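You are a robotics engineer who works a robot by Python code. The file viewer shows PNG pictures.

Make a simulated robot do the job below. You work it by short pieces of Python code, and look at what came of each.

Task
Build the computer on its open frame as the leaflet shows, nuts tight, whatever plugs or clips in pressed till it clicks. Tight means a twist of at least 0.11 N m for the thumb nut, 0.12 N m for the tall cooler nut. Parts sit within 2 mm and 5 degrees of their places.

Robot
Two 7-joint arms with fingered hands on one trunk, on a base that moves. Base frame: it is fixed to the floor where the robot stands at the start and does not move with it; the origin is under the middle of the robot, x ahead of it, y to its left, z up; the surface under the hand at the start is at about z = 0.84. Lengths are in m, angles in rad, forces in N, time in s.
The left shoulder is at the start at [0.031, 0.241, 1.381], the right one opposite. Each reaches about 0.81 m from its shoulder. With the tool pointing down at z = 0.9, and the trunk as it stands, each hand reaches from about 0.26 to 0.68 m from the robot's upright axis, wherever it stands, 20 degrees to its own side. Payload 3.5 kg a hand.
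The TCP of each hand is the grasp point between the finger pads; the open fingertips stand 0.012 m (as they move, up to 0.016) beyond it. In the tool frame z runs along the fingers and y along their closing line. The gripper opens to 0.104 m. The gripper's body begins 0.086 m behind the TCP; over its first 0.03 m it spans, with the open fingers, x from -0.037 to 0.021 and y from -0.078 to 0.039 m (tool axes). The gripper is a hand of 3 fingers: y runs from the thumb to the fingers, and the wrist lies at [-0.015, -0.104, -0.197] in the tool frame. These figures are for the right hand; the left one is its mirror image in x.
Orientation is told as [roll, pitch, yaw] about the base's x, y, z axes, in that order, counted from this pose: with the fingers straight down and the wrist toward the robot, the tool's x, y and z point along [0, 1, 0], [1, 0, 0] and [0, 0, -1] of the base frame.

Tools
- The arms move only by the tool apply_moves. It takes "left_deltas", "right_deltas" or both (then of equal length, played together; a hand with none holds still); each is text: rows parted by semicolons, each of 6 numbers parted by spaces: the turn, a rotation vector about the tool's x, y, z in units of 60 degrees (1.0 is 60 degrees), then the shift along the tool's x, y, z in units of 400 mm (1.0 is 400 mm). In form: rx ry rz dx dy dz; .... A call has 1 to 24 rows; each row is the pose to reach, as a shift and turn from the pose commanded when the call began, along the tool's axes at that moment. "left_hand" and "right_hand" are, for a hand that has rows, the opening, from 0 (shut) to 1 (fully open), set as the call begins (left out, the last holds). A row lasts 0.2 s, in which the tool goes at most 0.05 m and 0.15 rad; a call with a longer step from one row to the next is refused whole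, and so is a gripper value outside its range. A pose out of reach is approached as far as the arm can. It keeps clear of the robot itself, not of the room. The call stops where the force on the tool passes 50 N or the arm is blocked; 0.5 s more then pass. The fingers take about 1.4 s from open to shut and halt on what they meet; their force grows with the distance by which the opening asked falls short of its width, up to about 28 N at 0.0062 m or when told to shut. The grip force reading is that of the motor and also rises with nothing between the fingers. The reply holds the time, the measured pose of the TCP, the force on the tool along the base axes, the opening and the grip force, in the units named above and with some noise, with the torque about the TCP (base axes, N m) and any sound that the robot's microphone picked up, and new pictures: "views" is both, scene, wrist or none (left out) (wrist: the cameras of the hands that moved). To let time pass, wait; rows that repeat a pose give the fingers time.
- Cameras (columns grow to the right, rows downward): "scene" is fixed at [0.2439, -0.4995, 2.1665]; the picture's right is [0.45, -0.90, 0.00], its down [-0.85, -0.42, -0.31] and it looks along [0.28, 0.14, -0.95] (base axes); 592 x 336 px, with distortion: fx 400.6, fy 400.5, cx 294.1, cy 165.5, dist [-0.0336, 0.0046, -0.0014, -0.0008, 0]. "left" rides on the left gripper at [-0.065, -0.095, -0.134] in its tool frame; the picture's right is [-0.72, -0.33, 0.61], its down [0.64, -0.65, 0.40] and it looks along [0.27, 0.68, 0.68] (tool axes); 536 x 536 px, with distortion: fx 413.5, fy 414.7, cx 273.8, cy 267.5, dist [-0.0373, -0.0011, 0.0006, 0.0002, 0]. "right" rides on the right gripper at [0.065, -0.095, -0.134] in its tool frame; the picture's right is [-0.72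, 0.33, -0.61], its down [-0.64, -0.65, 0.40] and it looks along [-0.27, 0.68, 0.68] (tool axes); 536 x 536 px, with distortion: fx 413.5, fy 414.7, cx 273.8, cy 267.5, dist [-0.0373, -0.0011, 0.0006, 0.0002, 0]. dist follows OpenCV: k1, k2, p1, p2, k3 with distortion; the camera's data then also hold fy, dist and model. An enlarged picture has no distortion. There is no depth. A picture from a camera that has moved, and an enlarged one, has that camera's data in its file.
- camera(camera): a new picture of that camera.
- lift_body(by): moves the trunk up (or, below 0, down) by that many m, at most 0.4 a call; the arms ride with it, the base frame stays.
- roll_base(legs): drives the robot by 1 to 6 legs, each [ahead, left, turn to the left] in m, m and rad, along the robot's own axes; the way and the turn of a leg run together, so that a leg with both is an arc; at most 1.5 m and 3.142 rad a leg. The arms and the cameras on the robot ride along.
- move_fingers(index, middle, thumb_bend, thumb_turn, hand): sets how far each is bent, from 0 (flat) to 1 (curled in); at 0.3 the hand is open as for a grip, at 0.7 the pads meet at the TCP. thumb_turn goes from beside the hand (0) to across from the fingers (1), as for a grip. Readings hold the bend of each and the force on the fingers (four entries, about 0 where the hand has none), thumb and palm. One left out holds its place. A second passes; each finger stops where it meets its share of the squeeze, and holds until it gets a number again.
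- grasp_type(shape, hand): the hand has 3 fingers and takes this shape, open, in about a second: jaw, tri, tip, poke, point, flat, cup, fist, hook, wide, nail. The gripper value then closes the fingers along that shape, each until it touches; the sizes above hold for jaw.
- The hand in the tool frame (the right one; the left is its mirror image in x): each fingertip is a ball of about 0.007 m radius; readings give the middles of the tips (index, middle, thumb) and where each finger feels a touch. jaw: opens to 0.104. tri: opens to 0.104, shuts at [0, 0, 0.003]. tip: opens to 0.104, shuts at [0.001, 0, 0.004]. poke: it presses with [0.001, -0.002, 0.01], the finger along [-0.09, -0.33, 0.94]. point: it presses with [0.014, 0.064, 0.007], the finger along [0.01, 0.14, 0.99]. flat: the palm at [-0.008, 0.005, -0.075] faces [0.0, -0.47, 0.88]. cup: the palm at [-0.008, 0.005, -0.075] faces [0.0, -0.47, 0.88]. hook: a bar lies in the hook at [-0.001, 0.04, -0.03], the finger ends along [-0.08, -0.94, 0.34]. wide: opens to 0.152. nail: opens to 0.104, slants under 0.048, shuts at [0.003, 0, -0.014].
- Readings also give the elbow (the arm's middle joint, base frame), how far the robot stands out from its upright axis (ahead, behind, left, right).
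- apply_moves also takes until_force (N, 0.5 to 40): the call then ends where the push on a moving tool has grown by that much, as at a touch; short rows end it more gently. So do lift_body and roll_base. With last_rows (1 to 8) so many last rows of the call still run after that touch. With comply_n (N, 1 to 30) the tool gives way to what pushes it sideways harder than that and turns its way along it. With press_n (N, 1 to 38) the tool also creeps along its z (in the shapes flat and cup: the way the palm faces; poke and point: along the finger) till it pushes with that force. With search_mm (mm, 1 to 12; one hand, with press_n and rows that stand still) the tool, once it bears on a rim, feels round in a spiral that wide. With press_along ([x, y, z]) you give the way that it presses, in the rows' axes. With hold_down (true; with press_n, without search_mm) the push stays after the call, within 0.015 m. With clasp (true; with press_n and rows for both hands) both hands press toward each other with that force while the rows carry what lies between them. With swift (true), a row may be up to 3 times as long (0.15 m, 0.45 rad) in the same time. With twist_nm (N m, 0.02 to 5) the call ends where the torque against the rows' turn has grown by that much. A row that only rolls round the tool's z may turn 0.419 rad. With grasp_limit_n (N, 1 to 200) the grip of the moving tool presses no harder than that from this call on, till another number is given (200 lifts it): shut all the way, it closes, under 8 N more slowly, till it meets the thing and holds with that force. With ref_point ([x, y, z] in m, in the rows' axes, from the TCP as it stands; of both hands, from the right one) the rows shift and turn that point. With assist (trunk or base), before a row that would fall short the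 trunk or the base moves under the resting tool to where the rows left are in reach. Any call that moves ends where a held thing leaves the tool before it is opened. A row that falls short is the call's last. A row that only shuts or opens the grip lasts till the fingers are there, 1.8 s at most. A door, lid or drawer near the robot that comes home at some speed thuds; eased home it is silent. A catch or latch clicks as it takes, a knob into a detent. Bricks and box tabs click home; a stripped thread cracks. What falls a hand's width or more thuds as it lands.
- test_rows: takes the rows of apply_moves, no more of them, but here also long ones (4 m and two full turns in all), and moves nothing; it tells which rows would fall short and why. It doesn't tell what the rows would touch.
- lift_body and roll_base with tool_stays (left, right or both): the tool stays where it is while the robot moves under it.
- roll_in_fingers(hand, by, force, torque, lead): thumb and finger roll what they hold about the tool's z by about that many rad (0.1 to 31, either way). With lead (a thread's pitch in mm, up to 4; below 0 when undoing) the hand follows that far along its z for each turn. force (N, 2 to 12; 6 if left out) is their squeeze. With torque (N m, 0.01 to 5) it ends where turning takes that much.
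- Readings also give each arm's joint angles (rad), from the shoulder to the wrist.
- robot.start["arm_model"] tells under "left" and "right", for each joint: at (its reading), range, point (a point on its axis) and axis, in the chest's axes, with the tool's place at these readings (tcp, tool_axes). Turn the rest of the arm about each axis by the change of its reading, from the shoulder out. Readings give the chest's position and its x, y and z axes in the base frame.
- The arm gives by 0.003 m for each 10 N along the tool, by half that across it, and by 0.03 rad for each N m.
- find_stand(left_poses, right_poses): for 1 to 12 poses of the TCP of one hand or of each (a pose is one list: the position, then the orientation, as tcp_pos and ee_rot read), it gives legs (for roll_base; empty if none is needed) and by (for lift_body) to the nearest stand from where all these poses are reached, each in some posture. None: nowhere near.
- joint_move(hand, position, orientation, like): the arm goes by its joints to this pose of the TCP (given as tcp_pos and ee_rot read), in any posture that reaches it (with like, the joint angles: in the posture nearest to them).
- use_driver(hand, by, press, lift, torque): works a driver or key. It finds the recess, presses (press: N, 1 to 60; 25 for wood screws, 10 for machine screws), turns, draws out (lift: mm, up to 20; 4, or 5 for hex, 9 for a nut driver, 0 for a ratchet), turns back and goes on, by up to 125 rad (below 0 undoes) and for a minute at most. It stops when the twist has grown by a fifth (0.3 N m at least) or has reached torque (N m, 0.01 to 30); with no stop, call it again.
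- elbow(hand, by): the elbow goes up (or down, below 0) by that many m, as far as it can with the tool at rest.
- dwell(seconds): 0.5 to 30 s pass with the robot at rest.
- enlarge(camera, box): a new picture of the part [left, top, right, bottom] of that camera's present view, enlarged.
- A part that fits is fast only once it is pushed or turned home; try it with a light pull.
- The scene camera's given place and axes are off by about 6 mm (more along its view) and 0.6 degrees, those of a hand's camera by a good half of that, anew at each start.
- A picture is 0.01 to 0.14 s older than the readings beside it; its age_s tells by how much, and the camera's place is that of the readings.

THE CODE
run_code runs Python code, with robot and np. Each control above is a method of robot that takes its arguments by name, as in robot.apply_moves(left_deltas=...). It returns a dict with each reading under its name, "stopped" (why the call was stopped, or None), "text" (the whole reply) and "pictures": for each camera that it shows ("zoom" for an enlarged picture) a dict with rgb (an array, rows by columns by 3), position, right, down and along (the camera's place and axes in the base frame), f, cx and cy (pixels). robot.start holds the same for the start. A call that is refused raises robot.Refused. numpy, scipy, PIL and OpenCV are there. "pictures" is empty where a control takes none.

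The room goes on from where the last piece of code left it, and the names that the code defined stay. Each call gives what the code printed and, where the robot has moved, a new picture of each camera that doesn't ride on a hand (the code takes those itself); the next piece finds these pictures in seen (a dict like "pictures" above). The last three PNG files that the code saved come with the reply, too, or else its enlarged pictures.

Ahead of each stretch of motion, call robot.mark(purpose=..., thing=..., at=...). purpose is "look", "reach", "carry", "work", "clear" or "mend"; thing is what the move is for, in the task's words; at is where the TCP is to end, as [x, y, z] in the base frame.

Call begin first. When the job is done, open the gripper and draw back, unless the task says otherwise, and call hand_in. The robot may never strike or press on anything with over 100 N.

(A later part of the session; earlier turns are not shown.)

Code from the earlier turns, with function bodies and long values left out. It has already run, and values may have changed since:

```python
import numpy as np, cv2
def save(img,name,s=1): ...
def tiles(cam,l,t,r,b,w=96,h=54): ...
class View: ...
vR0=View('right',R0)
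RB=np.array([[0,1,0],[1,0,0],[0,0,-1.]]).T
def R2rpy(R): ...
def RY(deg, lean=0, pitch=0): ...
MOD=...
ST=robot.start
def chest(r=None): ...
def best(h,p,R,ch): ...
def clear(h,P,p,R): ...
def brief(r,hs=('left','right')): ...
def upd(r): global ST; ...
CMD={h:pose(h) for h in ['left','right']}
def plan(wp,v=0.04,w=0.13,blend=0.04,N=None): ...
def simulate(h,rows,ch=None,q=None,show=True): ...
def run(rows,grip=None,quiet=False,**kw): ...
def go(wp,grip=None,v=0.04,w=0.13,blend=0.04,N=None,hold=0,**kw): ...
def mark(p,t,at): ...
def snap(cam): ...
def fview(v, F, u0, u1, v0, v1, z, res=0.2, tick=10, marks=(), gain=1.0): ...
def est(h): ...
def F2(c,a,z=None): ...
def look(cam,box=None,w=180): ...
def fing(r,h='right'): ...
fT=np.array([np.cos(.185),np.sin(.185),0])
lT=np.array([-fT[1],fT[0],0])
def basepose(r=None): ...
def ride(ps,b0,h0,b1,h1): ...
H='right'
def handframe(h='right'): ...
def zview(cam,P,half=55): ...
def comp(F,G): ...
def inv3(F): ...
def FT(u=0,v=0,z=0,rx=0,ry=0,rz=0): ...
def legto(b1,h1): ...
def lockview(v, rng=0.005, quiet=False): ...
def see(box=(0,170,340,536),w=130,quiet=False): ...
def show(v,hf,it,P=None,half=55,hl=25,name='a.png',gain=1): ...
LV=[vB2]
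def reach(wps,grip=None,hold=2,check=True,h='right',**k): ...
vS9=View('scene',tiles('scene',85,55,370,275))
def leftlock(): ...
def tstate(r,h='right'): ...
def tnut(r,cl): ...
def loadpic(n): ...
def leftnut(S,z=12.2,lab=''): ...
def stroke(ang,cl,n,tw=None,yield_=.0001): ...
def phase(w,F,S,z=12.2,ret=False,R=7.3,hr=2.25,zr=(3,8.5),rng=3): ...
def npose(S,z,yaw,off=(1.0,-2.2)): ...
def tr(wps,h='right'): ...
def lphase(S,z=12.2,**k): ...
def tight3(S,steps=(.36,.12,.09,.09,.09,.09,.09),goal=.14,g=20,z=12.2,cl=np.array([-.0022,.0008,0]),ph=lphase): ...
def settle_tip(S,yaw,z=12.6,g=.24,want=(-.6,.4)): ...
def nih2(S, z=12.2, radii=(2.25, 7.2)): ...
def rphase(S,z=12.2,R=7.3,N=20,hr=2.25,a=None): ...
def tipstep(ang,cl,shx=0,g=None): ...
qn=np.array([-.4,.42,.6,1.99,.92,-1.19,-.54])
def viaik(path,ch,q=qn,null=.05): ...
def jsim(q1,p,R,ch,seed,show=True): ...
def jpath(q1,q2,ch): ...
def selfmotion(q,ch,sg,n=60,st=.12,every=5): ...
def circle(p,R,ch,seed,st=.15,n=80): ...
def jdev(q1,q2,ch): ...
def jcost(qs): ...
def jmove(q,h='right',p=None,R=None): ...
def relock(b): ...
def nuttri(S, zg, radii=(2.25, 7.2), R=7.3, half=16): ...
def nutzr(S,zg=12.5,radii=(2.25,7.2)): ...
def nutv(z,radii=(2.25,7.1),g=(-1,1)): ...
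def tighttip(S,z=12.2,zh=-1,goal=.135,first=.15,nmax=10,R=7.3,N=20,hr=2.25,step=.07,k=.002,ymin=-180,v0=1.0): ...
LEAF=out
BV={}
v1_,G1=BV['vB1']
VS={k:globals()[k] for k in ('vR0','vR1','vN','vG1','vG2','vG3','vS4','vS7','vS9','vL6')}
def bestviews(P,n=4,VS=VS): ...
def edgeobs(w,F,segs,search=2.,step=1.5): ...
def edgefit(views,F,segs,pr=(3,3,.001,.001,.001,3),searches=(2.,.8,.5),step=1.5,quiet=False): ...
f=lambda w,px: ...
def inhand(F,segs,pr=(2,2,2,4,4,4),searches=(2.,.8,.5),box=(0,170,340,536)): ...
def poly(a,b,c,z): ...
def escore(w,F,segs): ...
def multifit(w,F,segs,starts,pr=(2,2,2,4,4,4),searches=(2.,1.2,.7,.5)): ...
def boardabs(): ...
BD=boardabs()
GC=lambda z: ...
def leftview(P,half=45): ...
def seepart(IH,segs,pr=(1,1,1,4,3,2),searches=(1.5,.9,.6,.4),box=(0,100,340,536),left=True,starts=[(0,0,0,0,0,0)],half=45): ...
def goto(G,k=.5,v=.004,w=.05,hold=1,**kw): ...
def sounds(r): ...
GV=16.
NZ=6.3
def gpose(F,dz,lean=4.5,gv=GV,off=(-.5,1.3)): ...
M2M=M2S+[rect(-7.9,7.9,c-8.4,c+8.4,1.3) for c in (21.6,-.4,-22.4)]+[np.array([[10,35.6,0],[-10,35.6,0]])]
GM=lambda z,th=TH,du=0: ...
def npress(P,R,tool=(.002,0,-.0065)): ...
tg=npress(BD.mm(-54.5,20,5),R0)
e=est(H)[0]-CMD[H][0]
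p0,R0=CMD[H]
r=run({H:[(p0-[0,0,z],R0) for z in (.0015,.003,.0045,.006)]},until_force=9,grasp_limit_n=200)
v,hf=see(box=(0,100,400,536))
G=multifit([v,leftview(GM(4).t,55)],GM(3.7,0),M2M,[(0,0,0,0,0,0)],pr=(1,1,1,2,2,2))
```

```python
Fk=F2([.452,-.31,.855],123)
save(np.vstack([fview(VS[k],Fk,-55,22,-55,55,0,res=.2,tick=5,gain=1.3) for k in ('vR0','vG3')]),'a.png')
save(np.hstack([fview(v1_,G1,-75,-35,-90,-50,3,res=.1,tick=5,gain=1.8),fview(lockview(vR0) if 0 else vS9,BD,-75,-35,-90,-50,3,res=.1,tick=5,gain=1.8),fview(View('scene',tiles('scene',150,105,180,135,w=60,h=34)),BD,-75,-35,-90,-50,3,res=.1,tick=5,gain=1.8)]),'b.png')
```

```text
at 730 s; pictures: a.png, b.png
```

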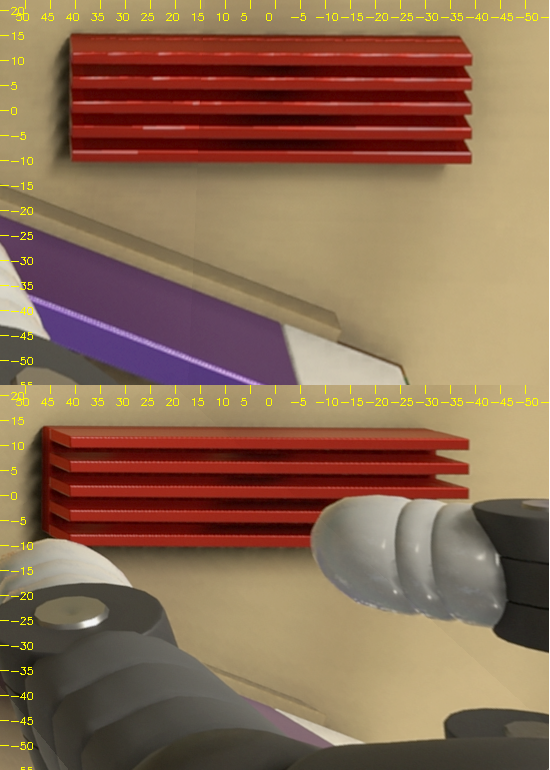

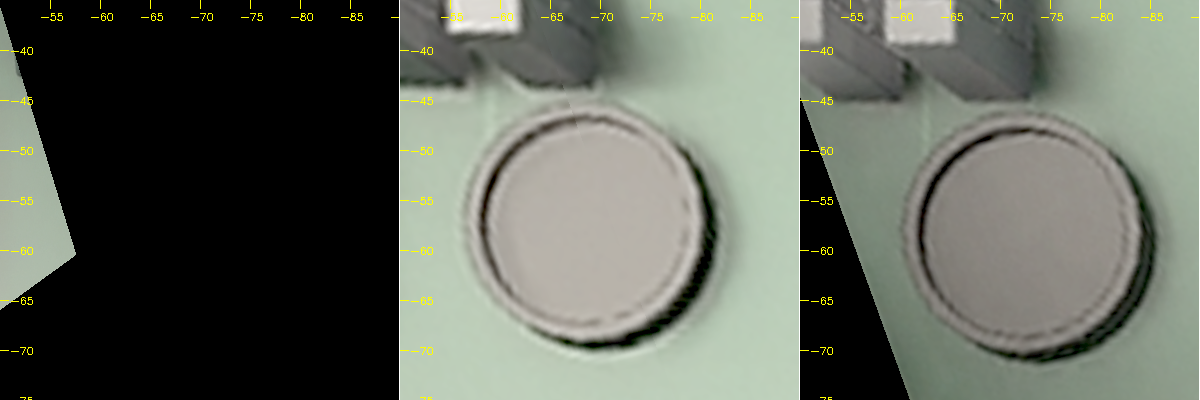

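```python
import time,inspect
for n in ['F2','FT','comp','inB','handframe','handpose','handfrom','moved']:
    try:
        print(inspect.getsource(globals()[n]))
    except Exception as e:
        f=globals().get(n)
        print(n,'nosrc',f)
print(NZ,GV,RB,BD, Fk)
print(ST['right_joint angles'],CMD[H][0])
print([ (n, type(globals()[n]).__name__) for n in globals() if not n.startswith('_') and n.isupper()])
save(LEAF,'a.png')
print(bestviews(np.array([.452,-.31,.855]),6)); print(bestviews(np.array([.6676,-.3573,.8486]),6))
```

```text
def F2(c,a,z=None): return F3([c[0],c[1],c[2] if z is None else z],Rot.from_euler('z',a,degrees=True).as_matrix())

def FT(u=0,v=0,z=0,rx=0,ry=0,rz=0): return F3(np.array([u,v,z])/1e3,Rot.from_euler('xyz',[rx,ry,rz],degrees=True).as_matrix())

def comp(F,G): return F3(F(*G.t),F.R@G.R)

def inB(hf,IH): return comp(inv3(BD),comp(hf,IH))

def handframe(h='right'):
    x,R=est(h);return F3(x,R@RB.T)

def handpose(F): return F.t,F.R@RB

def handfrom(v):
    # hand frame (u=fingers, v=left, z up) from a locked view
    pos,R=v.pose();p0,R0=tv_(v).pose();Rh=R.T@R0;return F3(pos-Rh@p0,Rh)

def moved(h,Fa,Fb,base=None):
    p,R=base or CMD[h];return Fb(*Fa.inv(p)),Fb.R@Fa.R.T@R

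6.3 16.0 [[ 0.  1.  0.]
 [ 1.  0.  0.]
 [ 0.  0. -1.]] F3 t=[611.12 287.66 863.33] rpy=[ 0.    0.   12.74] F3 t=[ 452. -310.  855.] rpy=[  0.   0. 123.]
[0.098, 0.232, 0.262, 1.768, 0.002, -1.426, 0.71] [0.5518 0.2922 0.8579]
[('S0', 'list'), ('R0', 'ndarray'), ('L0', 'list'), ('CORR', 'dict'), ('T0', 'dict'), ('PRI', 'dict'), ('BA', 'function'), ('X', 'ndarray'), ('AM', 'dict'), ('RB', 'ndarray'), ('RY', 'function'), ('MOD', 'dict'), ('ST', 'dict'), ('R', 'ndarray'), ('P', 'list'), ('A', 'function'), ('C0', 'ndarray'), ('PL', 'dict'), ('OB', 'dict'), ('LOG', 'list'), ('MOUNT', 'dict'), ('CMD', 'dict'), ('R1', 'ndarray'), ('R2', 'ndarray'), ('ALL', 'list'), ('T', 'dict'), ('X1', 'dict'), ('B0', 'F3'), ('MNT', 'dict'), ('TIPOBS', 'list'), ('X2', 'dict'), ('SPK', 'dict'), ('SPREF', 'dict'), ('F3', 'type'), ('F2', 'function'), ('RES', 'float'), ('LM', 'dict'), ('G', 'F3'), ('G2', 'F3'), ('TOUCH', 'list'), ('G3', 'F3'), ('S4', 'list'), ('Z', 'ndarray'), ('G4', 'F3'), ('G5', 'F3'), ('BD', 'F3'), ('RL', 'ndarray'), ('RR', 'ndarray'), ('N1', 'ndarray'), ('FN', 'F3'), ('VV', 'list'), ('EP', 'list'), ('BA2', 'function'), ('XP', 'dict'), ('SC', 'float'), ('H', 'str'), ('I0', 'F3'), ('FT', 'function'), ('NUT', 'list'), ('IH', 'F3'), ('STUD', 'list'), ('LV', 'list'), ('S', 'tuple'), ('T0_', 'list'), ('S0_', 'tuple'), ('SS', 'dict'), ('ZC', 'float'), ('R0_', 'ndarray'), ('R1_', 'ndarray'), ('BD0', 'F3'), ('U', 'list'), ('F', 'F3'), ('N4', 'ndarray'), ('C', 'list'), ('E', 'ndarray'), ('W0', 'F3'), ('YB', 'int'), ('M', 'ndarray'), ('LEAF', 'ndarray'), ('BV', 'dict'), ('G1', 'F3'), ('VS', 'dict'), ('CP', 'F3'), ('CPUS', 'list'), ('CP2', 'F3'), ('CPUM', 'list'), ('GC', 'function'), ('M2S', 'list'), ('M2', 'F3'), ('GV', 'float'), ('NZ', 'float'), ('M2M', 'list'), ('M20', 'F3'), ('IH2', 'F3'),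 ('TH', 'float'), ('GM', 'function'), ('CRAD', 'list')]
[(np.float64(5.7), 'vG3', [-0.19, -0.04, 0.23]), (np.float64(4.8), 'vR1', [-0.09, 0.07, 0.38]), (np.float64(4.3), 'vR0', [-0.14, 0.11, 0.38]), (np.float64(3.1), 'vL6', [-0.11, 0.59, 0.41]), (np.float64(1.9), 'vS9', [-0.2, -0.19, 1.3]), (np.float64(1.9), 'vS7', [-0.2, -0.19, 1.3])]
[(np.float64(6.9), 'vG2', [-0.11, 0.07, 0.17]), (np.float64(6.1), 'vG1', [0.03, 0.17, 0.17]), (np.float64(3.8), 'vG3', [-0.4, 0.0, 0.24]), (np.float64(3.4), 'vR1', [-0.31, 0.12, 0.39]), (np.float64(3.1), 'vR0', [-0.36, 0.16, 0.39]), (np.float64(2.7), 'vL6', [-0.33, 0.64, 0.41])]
at 730 s; pictures: a.png
```

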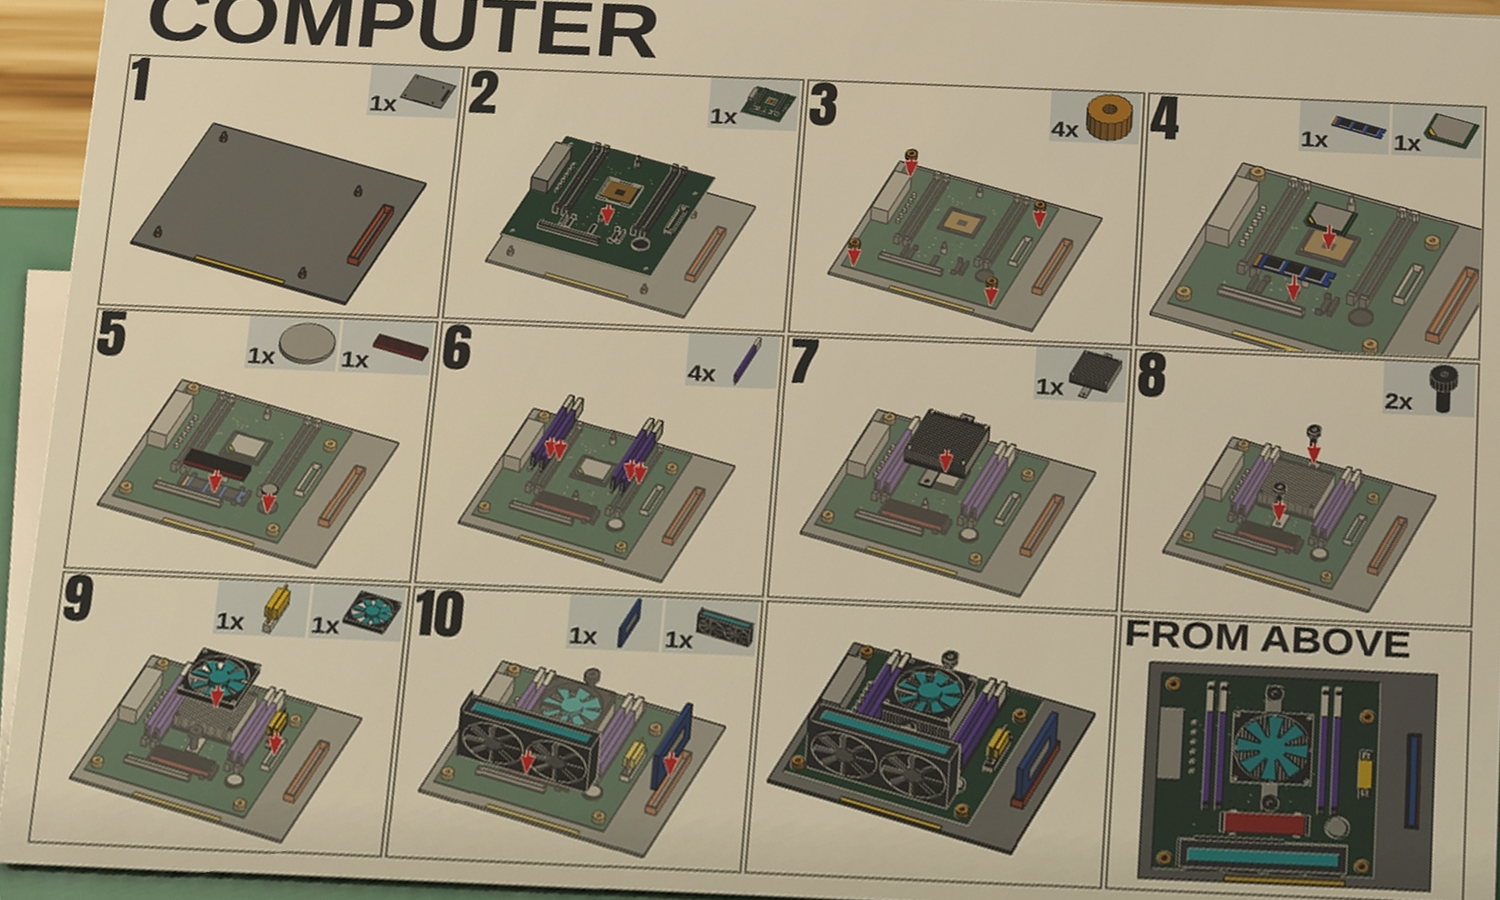

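```python
a=fview(VS['vG3'],Fk,-60,60,-70,70,0,res=.2,gain=1.3);b=fview(VS['vR1'],Fk,-60,60,-70,70,0,res=.2,gain=1.3)
save(np.hstack([a,b]),'a.png')
Fc=F2([.6676,-.3573,.8486],12)
a=fview(VS['vG2'],Fc,-50,80,-70,70,0,res=.2,gain=1.3);b=fview(VS['vG1'],Fc,-50,80,-70,70,0,res=.2,gain=1.3)
save(np.hstack([a,b]),'b.png')
save(cv2.resize(snap('scene')['rgb'],None,fx=2.5,fy=2.5,interpolation=cv2.INTER_CUBIC),'c.png')
```

```text
at 730 s; pictures: a.png, b.png, c.png
```

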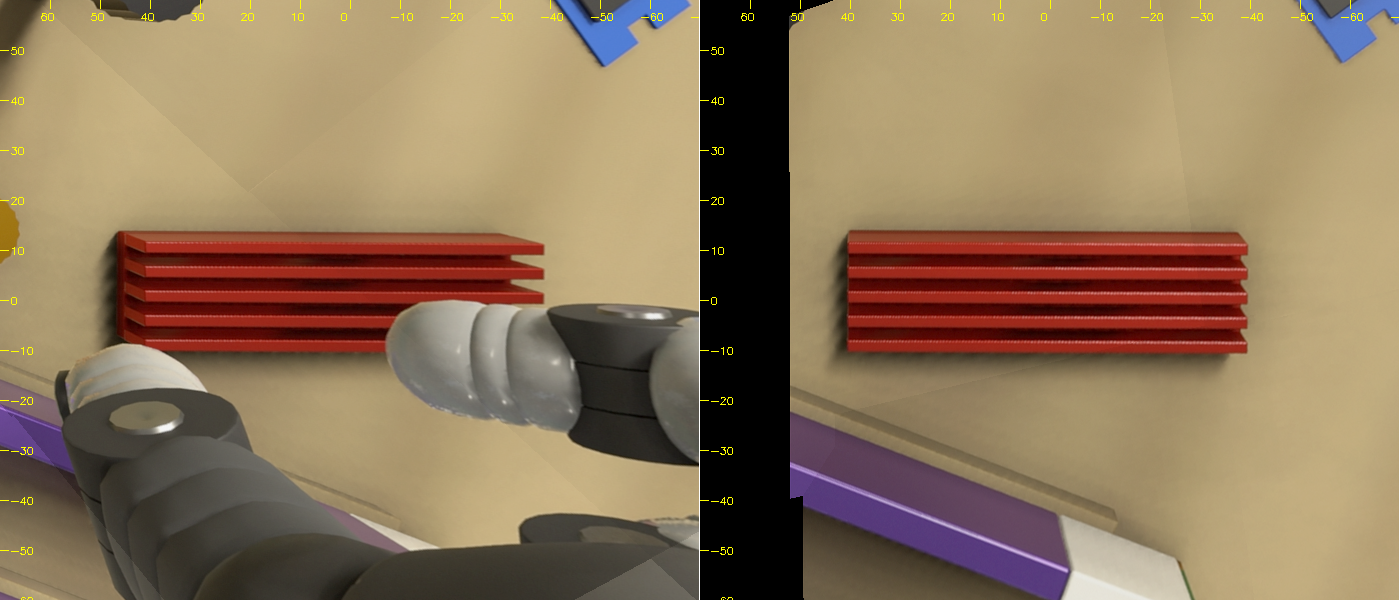

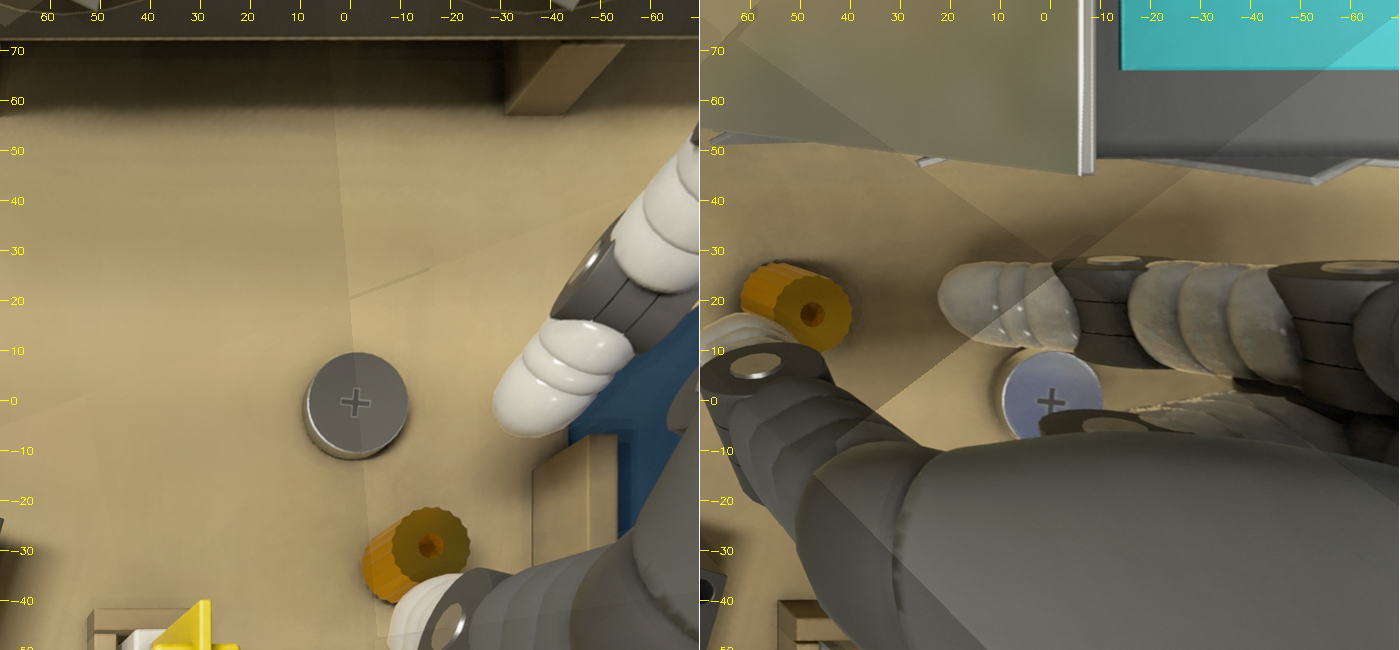

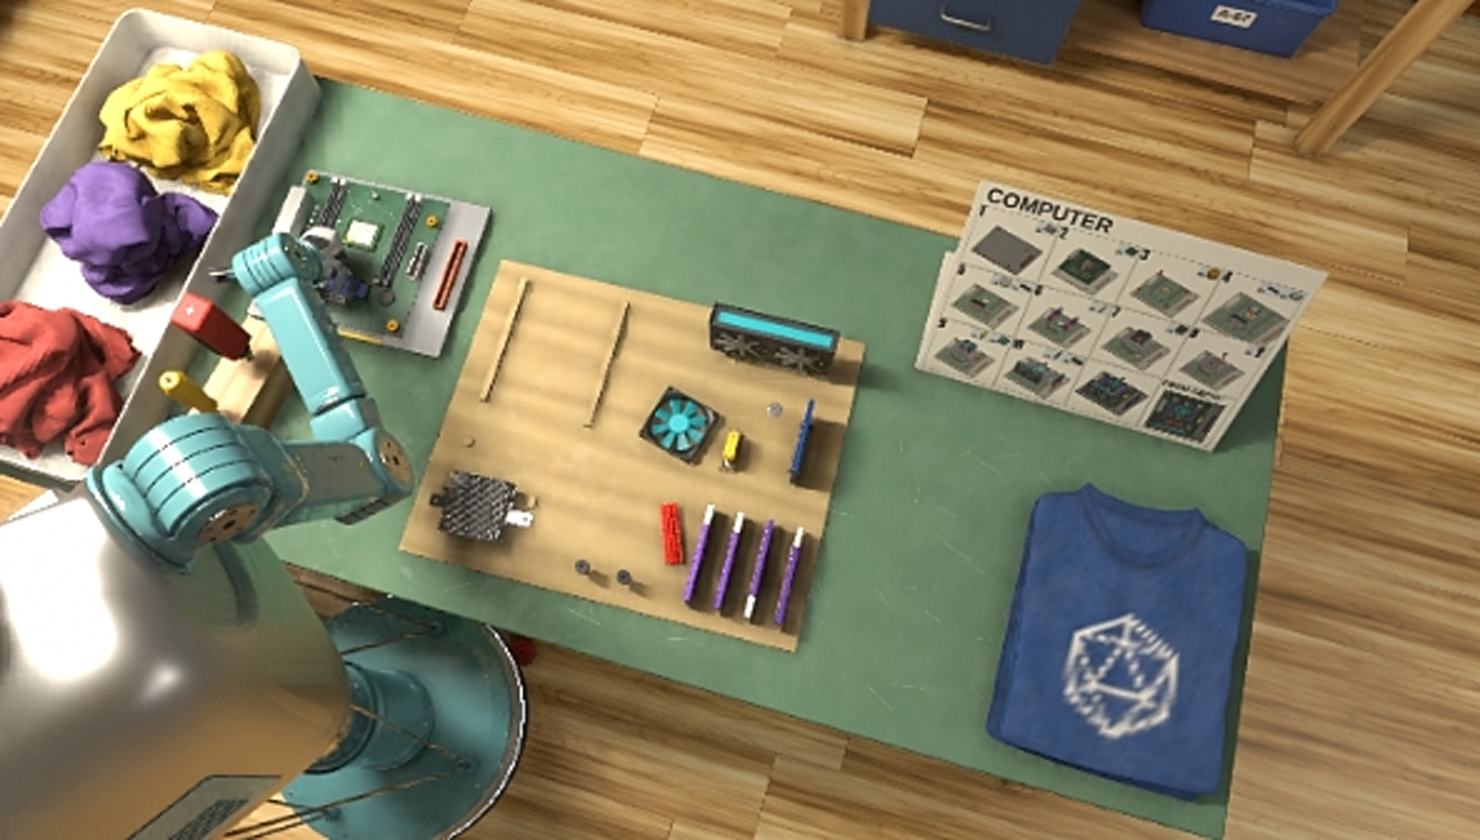

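```python
q0=np.array(ST['right_joint angles']);ch=chest();p0,R0=CMD[H]
SK=comp(Fk,FT(.7,.6,0))
for yaw,gv in((-57,14),(123,-14)):
    Fs=F2(SK.t,yaw)
    for lean,pit in((4.5,0),(4.5,-10),(4.5,10),(15,0)):
        R=RY(yaw,lean,pit);c=Fs.mm(0,gv,-2);P=c-R@np.array([1.3,-.5,-NZ])/1e3
        path=[(p0,R0),(p0+[0,0,.06],R0),(np.array([.55,.1,.98]),RY(12+(yaw-12)*.3,0,5)),(P+[0,0,.09],R),(P,R)]
        print(yaw,lean,pit,viaik(path,ch,q0))
Fc=F2([.6676,-.3573,.8486],12)
for yaw in(12,0,-20):
    R=RY(yaw,4.5);P=Fc.t+[0,0,-.002]-R@np.array([1.3,-.5,-NZ])/1e3
    path=[(p0,R0),(p0+[0,0,.06],R0),(np.array([.55,.1,.98]),RY(12+(yaw-12)*.3,0,5)),(P+[0,0,.13],R),(P,R)]
    print('coin',yaw,viaik(path,ch,q0))
print([j['range'] for j in robot.start['arm_model']['right']['joints']] if 'joints' in robot.start['arm_model']['right'] else robot.start['arm_model']['right'].keys())
```

```text
-57 4.5 0 (np.float64(0.0), 0.01, 0.15, 0.016, 'red', array([-0.56, -0.25,  1.52,  1.87,  0.25, -1.03,  0.76]), array([ 0.13, -0.12,  1.06]))
-57 4.5 -10 (np.float64(0.0037), 0.0, 0.08, 0.016, 'red', array([-0.59, -0.32,  1.4 ,  1.9 , -0.01, -0.87,  0.99]), array([ 0.1 , -0.11,  1.07]))
-57 4.5 10 (np.float64(0.0), 0.02, 0.24, 0.016, 'red', array([-0.57, -0.16,  1.6 ,  1.79,  0.43, -1.2 ,  0.64]), array([ 0.15, -0.14,  1.06]))
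-57 15 0 (np.float64(0.0012), 0.0, 0.1, 0.016, 'red', array([-0.57, -0.3 ,  1.57,  1.83,  0.46, -0.86,  0.7 ]), array([ 0.11, -0.11,  1.07]))
123 4.5 0 (np.float64(0.0), 0.09, 0.23, 0.011, 'red', array([-0.88,  0.6 ,  1.15,  0.71,  1.48, -1.78, -2.65]), array([ 0.34, -0.23,  1.16]))
123 4.5 -10 (np.float64(0.0209), -0.4, -0.4, 0.011, 'red', array([-0.72,  0.88,  0.63,  0.05,  1.86, -1.9 , -3.  ]), array([ 0.42, -0.18,  1.16]))
123 4.5 10 (np.float64(0.0), 0.06, 0.24, 0.011, 'red', array([-0.92,  0.42,  1.23,  1.09,  1.35, -1.69, -2.47]), array([ 0.29, -0.24,  1.15]))
123 15 0 (np.float64(0.0), 0.07, 0.15, 0.011, 'red', array([-0.84,  0.71,  1.  ,  0.6 ,  1.45, -1.8 , -2.57]), array([ 0.37, -0.21,  1.16]))
coin 12 (np.float64(0.0311), -0.18, -0.12, -0.019, 'ssd', array([-0.58,  0.76,  1.83,  0.33,  1.15, -1.04, -1.28]), array([ 0.4 , -0.19,  1.15]))
coin 0 (np.float64(0.0057), -0.17, -0.17, -0.019, 'ssd', array([-0.62,  0.78,  1.75,  0.28,  1.25, -0.89, -1.12]), array([ 0.4 , -0.19,  1.16]))
coin -20 (np.float64(0.0), 0.12, 0.31, -0.019, 'ssd', array([-0.55,  0.55,  1.65,  0.76,  0.89, -0.8 , -0.39]), array([ 0.35, -0.18,  1.11]))
dict_keys(['at', 'range', 'point', 'axis', 'slides', 'tcp', 'tool_axes'])
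at 730 s; pictures: none, as the robot has not moved
```

```python
print(MOD['right']['rg'],qn,fT,lT)
print(basepose())
```

```text
[[-1.1519  2.9671]
 [-0.4014  2.5656]
 [-2.5656  2.5656]
 [ 0.0349  2.5133]
 [-2.8623  2.8623]
 [-2.0071  2.0071]
 [-3.002   3.002 ]] [-0.4   0.42  0.6   1.99  0.92 -1.19 -0.54] [0.9829 0.1839 0.    ] [-0.1839  0.9829  0.    ]
(array([0.0009, 0.077 , 0.    ]), np.float64(1.1453782649211703))
at 730 s; pictures: none, as the robot has not moved
```

```python
b0,h0=basepose();ch0=chest();HOME=(b0.copy(),h0)
picks={'coin':([.6676,-.3573,.854],12),'coinUp':([.6676,-.3573,.97],12),'sink':([.46,-.305,.86],-57),'ram1':([.444,-.355,.875],12),'ram1b':([.444,-.355,.875],102),'ram1c':([.444,-.355,.875],-78),'ram4':([.469,-.474,.875],12),'ram4b':([.469,-.474,.875],102),'ram4c':([.469,-.474,.875],-78),'plug':([.588,-.331,.88],102),'plugc':([.588,-.331,.88],12),'ssd':([.64,-.41,.91],102),'ssdc':([.64,-.41,.91],-78),'gpu':([.745,-.31,.93],12),'gpuUp':([.745,-.31,1.0],12)}
print(list(picks))
for dl,hd in((0,65.6),(0,50),(0,35),(0,20),(-.1,50),(-.1,35),(-.2,50),(-.2,35),(-.2,20),(-.3,65.6),(-.3,50),(-.3,35)):
    ch=ride(ch0,b0,h0,b0+dl*lT,np.radians(hd))
    print(dl,hd,[round(float(best(H,np.array(p),RY(y),ch)[0]),2) for p,y in picks.values()])
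```

```text
['coin', 'coinUp', 'sink', 'ram1', 'ram1b', 'ram1c', 'ram4', 'ram4b', 'ram4c', 'plug', 'plugc', 'ssd', 'ssdc', 'gpu', 'gpuUp']
0 65.6 [-1.0, 0.34, 0.26, 0.35, -0.1, 0.28, -1.0, -1.0, 0.38, -1.0, 0.35, -1.0, 0.59, 0.05, 0.33]
0 50 [0.31, 0.64, 0.38, 0.37, 0.49, 0.43, 0.34, -1.0, 0.6, -1.0, 0.54, -1.0, 0.61, 0.35, 0.53]
0 35 [0.37, 0.74, 0.47, 0.48, 0.37, 0.43, 0.54, -1.0, 0.64, -1.0, 0.74, -1.0, 0.57, 0.29, 0.49]
0 20 [0.13, 0.6, 0.54, 0.63, 0.45, 0.39, 0.77, -1.0, 0.58, -1.0, 0.91, -1.0, 0.47, -1.0, 0.15]
-0.1 50 [0.66, 0.66, 0.28, 0.28, 0.32, 0.31, 0.37, 0.28, 0.47, 0.42, 0.54, -1.0, 0.38, 0.85, 0.73]
-0.1 35 [0.86, 0.79, 0.32, 0.41, 0.45, 0.3, 0.49, 0.35, 0.47, 0.49, 0.72, -1.0, 0.37, 0.77, 0.79]
-0.2 50 [0.68, 0.59, 0.19, 0.23, 0.31, 0.18, 0.32, 0.3, 0.35, 0.55, 0.48, 0.39, 0.39, 0.86, 0.67]
-0.2 35 [0.93, 0.66, 0.3, 0.2, 0.46, 0.22, 0.43, 0.45, 0.33, 0.64, 0.53, 0.43, 0.38, 0.86, 0.69]
-0.2 20 [0.94, 0.71, 0.33, 0.26, 0.74, 0.23, 0.5, 0.57, 0.31, 0.55, 0.68, 0.01, 0.31, 0.73, 0.71]
-0.3 65.6 [0.53, 0.37, 0.14, 0.12, 0.3, 0.1, 0.13, 0.28, 0.16, 0.41, 0.31, 0.39, 0.35, 0.69, 0.57]
-0.3 50 [0.67, 0.39, 0.23, 0.06, 0.32, 0.12, 0.21, 0.31, 0.2, 0.61, 0.32, 0.52, 0.33, 0.76, 0.59]
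-0.3 35 [0.79, 0.52, 0.23, 0.09, 0.45, 0.13, 0.24, 0.46, 0.24, 0.75, 0.44, 0.59, 0.3, 0.76, 0.58]
at 730 s; pictures: none, as the robot has not moved
```

```python
places={'coin':(BD.mm(-57.5,-72,8),RY(102)),'sink':(BD.mm(-55,9,19),RY(12,5,11)),'ramL':(BD.mm(30,62,30),RY(102)),'ramR':(BD.mm(30,-67,30),RY(102)),'cool':(BD.mm(30,-4,35),RY(102)),'nutB':(BD.mm(90,-4,60),RY(60)),'nutF':(BD.mm(-32,-4,60),RY(60)),'plug':(BD.mm(5,-98,30),RY(102)),'ssd':(BD.mm(0,-145,60),RY(102)),'gpu':(BD.mm(-85,10,85),RY(12,0,5))}
print(list(places))
for dl,hd in((0,65.6),(0,55),(0,45),(-.05,65.6),(-.05,55),(-.05,45),(-.1,65.6),(-.1,55),(-.1,45)):
    ch=ride(ch0,b0,h0,b0+dl*lT,np.radians(hd));o=[]
    for p,R in places.values():
        m,q,P=best(H,p,R,ch);o.append((round(float(m),2),None if q is None else round(float(clear(H,P,p,R)[0]),3)))
    print(dl,hd,o)
    print('      picks',[round(float(best(H,np.array(p),RY(y),ch)[0]),2) for p,y in picks.values()])
```

```text
['coin', 'sink', 'ramL', 'ramR', 'cool', 'nutB', 'nutF', 'plug', 'ssd', 'gpu']
0 65.6 [(0.88, 0.091), (0.47, 0.027), (0.6, 0.073), (0.74, 0.113), (0.72, 0.118), (0.85, 0.143), (0.63, 0.045), (0.81, 0.113), (0.72, 0.143), (0.42, -0.004)]
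      picks [-1.0, 0.34, 0.26, 0.35, -0.1, 0.28, -1.0, -1.0, 0.38, -1.0, 0.35, -1.0, 0.59, 0.05, 0.33]
0 55 [(0.88, 0.091), (0.49, 0.027), (0.28, 0.073), (0.55, 0.113), (0.49, 0.118), (0.64, 0.143), (0.77, 0.045), (0.75, 0.113), (0.72, 0.143), (0.43, -0.004)]
      picks [0.22, 0.54, 0.32, 0.35, 0.39, 0.38, 0.31, -1.0, 0.53, -1.0, 0.47, -1.0, 0.64, 0.3, 0.5]
0 45 [(0.82, 0.091), (0.55, 0.027), (-1.0, None), (0.24, 0.113), (0.06, 0.118), (0.32, 0.143), (0.81, 0.045), (0.53, 0.113), (0.66, 0.143), (0.44, -0.004)]
      picks [0.36, 0.73, 0.44, 0.38, 0.3, 0.48, 0.4, -1.0, 0.67, -1.0, 0.6, -1.0, 0.59, 0.36, 0.54]
-0.05 65.6 [(0.94, 0.091), (0.46, 0.027), (0.45, 0.073), (0.7, 0.113), (0.64, 0.118), (0.77, 0.143), (0.7, 0.045), (0.84, 0.113), (0.77, 0.143), (0.42, -0.004)]
      picks [0.42, 0.42, 0.29, 0.28, 0.21, 0.24, 0.33, -1.0, 0.41, -1.0, 0.38, -1.0, 0.59, 0.53, 0.53]
-0.05 55 [(0.88, 0.091), (0.51, 0.027), (-0.09, 0.073), (0.48, 0.113), (0.35, 0.118), (0.51, 0.143), (0.79, 0.045), (0.71, 0.113), (0.73, 0.143), (0.41, -0.004)]
      picks [0.58, 0.58, 0.29, 0.3, 0.66, 0.32, 0.33, -1.0, 0.51, 0.03, 0.49, -1.0, 0.51, 0.64, 0.73]
-0.05 45 [(0.78, 0.091), (0.54, 0.027), (-1.0, None), (0.05, 0.113), (-1.0, None), (0.02, 0.143), (0.78, 0.045), (0.45, 0.113), (0.64, 0.143), (0.32, -0.004)]
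      picks [0.67, 0.73, 0.36, 0.37, 0.34, 0.41, 0.4, -1.0, 0.6, 0.18, 0.6, -1.0, 0.47, 0.65, 0.79]
-0.1 65.6 [(0.95, 0.091), (0.48, 0.027), (0.21, 0.073), (0.63, 0.113), (0.51, 0.118), (0.64, 0.143), (0.78, 0.045), (0.83, 0.113), (0.8, 0.143), (0.39, -0.004)]
      picks [0.44, 0.47, 0.23, 0.23, 0.24, 0.3, 0.4, -1.0, 0.32, 0.33, 0.39, -1.0, 0.47, 0.59, 0.57]
-0.1 55 [(0.88, 0.091), (0.55, 0.027), (-1.0, None), (0.35, 0.113), (0.08, 0.118), (0.29, 0.143), (0.8, 0.045), (0.63, 0.113), (0.74, 0.143), (0.3, -0.004)]
      picks [0.59, 0.6, 0.28, 0.21, 0.71, 0.28, 0.35, 0.13, 0.42, 0.38, 0.49, -1.0, 0.4, 0.76, 0.71]
-0.1 45 [(0.66, 0.091), (0.46, 0.027), (-1.0, None), (-1.0, None), (-1.0, None), (-1.0, None), (0.68, 0.045), (0.31, 0.113), (0.57, 0.143), (0.36, -0.004)]
      picks [0.74, 0.73, 0.28, 0.33, 0.34, 0.31, 0.39, 0.28, 0.51, 0.46, 0.59, -1.0, 0.37, 0.85, 0.75]
at 730 s; pictures: none, as the robot has not moved
```

```python
b1=b0-.05*lT;h1=np.radians(61.5)
COIN=np.array([.6676,-.3573,.8486])
tgt=(COIN+[-.005,.012,.115],RY(14,4.5))
pre=ride(tgt,b1,h1,b0,h0);print(pre[0])
p0,R0=CMD[H]
wps=[(p0+[0,0,.055],R0),(np.array([.60,.16,.975]),RY(16,5,6)),pre]
rows=plan({H:wps},.045,.13,.04);simulate(H,rows[H]);print(len(rows[H]));tr(rows[H][:24])
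leg=legto(b1,h1);print(leg)
```

```text
[ 0.6786 -0.2482  0.9636]
right rows 16 err 0.0000 margin 0.34 clear 0.021 red row 1 elbow [ 0.3324 -0.2032  1.1239] q [-0.67  0.53  1.64  1.26  1.15 -1.29 -0.63]
16
every row is in reach
[np.float64(-0.039920932238376595), np.float64(-0.03012307209553936), np.float64(-0.07200077494465762)]
at 730 s; pictures: scene
```

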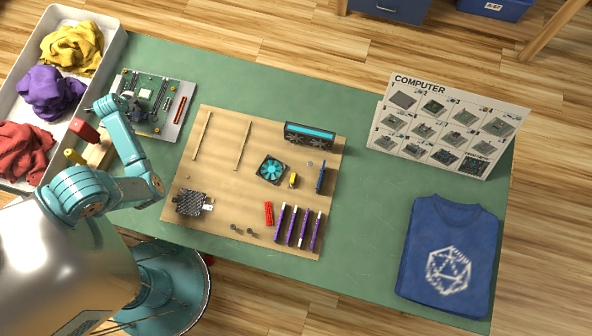

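```python
mark('reach','coin cell',COIN+[0,0,.004])
r=go({H:wps},v=.045,w=.13,blend=.04);print(sounds(r))
BD=boardabs();leftlock()
w=leftview(BD.mm(-55,-15,3),62)
save(fview(w,BD,-95,-15,-95,55,3.8,res=.11,gain=1.2,marks=[(-55,0,11,40),(-57.5,-72,10)]),'a.png')
```

```text
t 730.7 stopped stopped in row 3 (right hand): the held thing left the tool; the commanded pose is now the measured one {}
  right [0.5555 0.2863 0.8875] [ 6.  10.3 14.1] F [0.0, -0.4, -0.1] T [-0.01, -0.01, 0.03] w 0.0032 g 0.0 el [0.3319, 0.023, 1.0155]
['stopped in row 3 (right hand): the held thing left the tool; the commanded pose is now the measured one']
  left says F3 t=[-0.75  1.27 -0.05] rpy=[-0.01  0.01  0.06] 11
 lock left n 11 / 11 med 0.022 board off [ 0.  0. -0.] -0.01
at 731 s; pictures: scene, a.png
```

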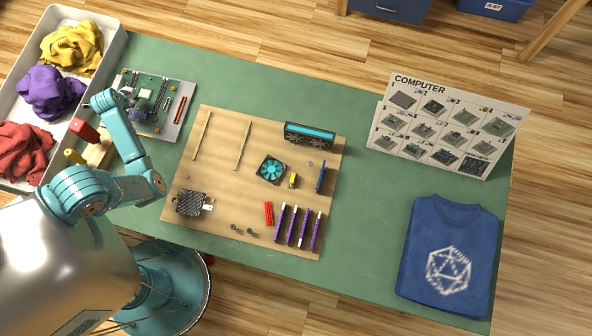

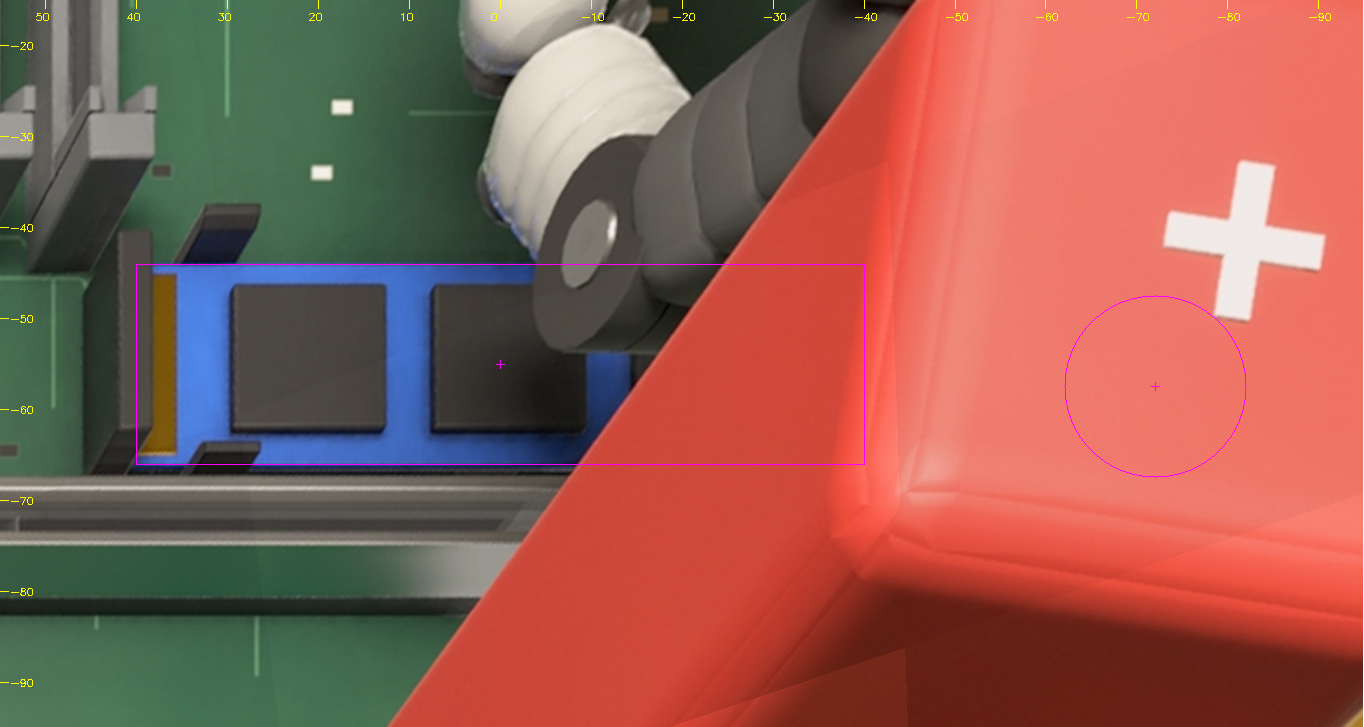

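```python
v=lockview(look(H,(0,0,400,536),130));BV['vB3']=(v,BD)
save(fview(v,BD,-95,-15,-95,55,3.8,res=.11,gain=1.2,marks=[(-55,0,11,40),(-57.5,-72,10)]),'a.png')
save(v.fixed()[0]['rgb'],'b.png')
print(ST['left_tcp_pos'],np.degrees(ST['left_ee_rot']),LV[0].pose()[0])
```

```text
lock right n 11 / 11 med 0.014 board off [-1.2 -0.8  1. ] -0.17
[0.2824, 0.442, 1.2379] [ -0.2865 -14.2094 -26.5279] [0.143  0.4419 1.3475]
at 731 s; pictures: a.png, b.png
```

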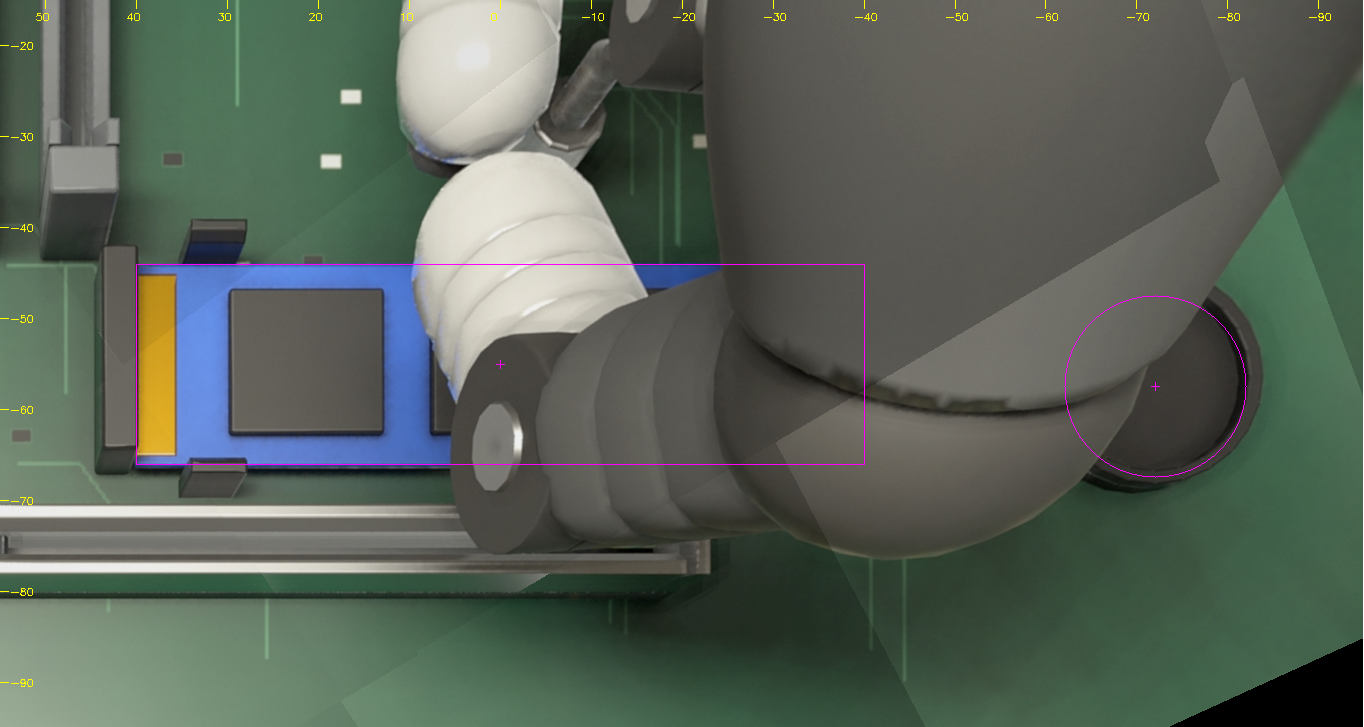

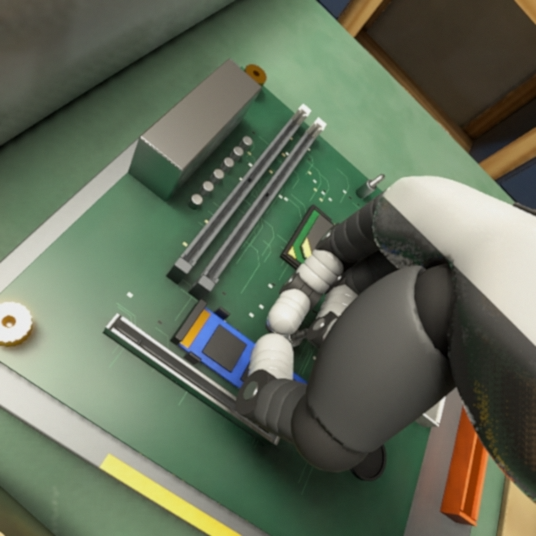

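```python
CMD[H]=est(H);p0,R0=CMD[H]
wps=[(p0+[0.003,-.005,.035],R0),(np.array([.60,.16,.975]),RY(16,5,6)),pre]
r=go({H:wps},v=.045,w=.13,blend=.04)
def base(b1,h1,**k):
    r=upd(robot.roll_base(legs=[[float(x) for x in legto(b1,h1)]],**k));brief(r)
    for h in CMD: CMD[h]=est(h)
    b,hd=basepose();print('base',b,np.degrees(hd));return r
if not r['stopped']:
    r=base(b1,h1,tool_stays='left');print(sounds(r))
    v=look(H,(0,100,340,536),130);VS['vC1']=v
    save(fview(v,F2(COIN,12),-70,80,-70,70,0,res=.2,gain=1.3,marks=[(0,0,10)]),'a.png')
```

```text
t 734.1 stopped None {}
  right [ 0.6777 -0.2478  0.961 ] [ 4.7  0.  18.2] F [-0.2, -0.2, -0.6] T [0.01, -0.02, -0.05] w 0.0032 g 0.0 el [0.3311, -0.2007, 1.1226]
t 735.9 stopped None {}
  left [0.2819 0.4405 1.2397] [ -0.3 -14.6 -26.6] F [0.7, 0.5, -0.9] T [0.0, -0.01, 0.01] w 0.097 g 0.1 el [-0.0501, 0.4455, 1.2296]
  right [ 0.6598 -0.3465  0.962 ] [ 4.6 -0.1 14. ] F [-1.1, 0.6, -0.2] T [-0.02, 0.0, -0.01] w 0.0032 g 0.1 el [0.3206, -0.2743, 1.1234]
base [0.0094 0.0276 0.    ] 61.46537526432484
[]
at 736 s; pictures: scene, a.png
```

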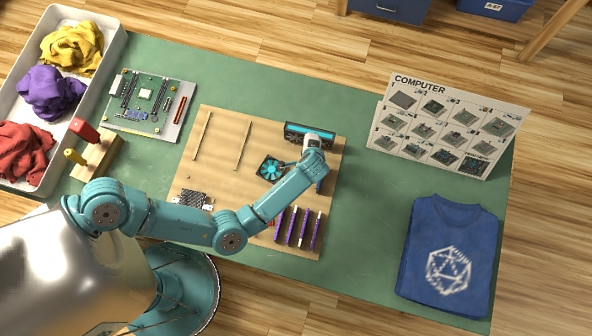

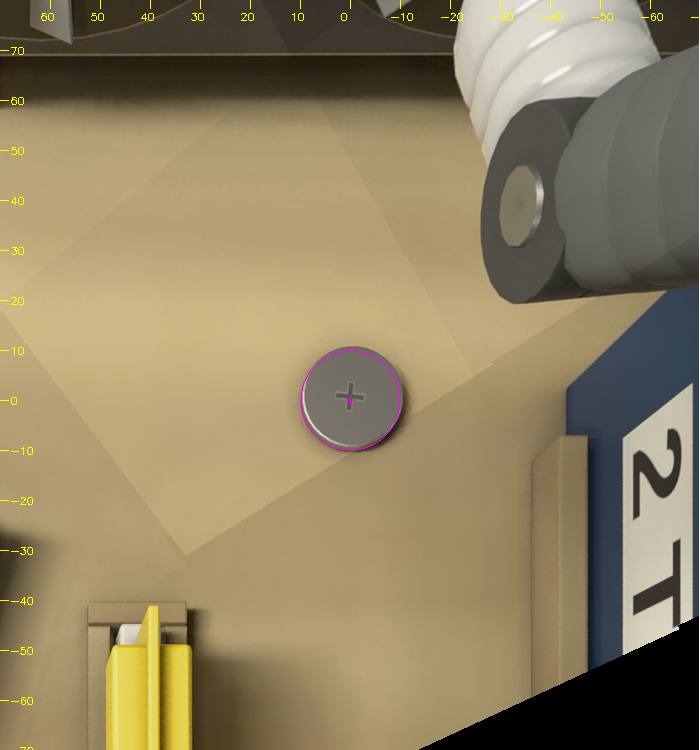

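```python
Fc=F2(F2(COIN,12).mm(.6,-.2,0),12)
P,R=gpose(Fc,-3.2+13,gv=0);print(P)
p0,R0=CMD[H]
r=reach([(P+[0,0,.04],R),(P,R)],grip=.28,v=.025,hold=2);fing(r)
v=look(H,(100,200,340,440),100);VS['vC2']=v
hf=handframe();print(comp(inv3(hf),Fc))
save(np.hstack([fview(v,Fc,-30,30,-30,30,0,res=.1,gain=1.3,marks=[(0,0,10)]),cv2.resize(zview(H,Fc.t,70).fixed()[0]['rgb'],(600,600))]),'a.png')
```

```text
[ 0.6689 -0.3581  0.852 ]
right rows 6 err 0.0000 margin 0.37 clear -0.007 ssd row 5 elbow [ 0.3527 -0.2487  1.1096] q [-0.51  0.6   1.55  0.82  1.15 -1.06 -0.94]
t 737.6 stopped None {}
  right [ 0.6706 -0.3598  0.8529] [ 4.5 -0.1 12. ] F [-1.1, -0.3, 0.0] T [0.02, -0.03, 0.02] w 0.0295 g 0.1 el [0.3495, -0.2515, 1.1082]
  err right [ 1.  -0.7  1.4  0.6 -1.8 -0.5]
    [0.71, 0.93, 0.5, 1.0] [[0.0018, 0.0226, -0.0136], [-0.0091, -0.0027, -0.047], [0.0028, -0.0224, -0.0143]] [1.2, 0.0, 0.0, 0.0, 0.0, 0.0] [[0.0017, 0.06, -0.0401], None, None]
F3 t=[-1.38  1.28 -4.92] rpy=[-4.51  0.11  0.02]
at 738 s; pictures: scene, a.png
```

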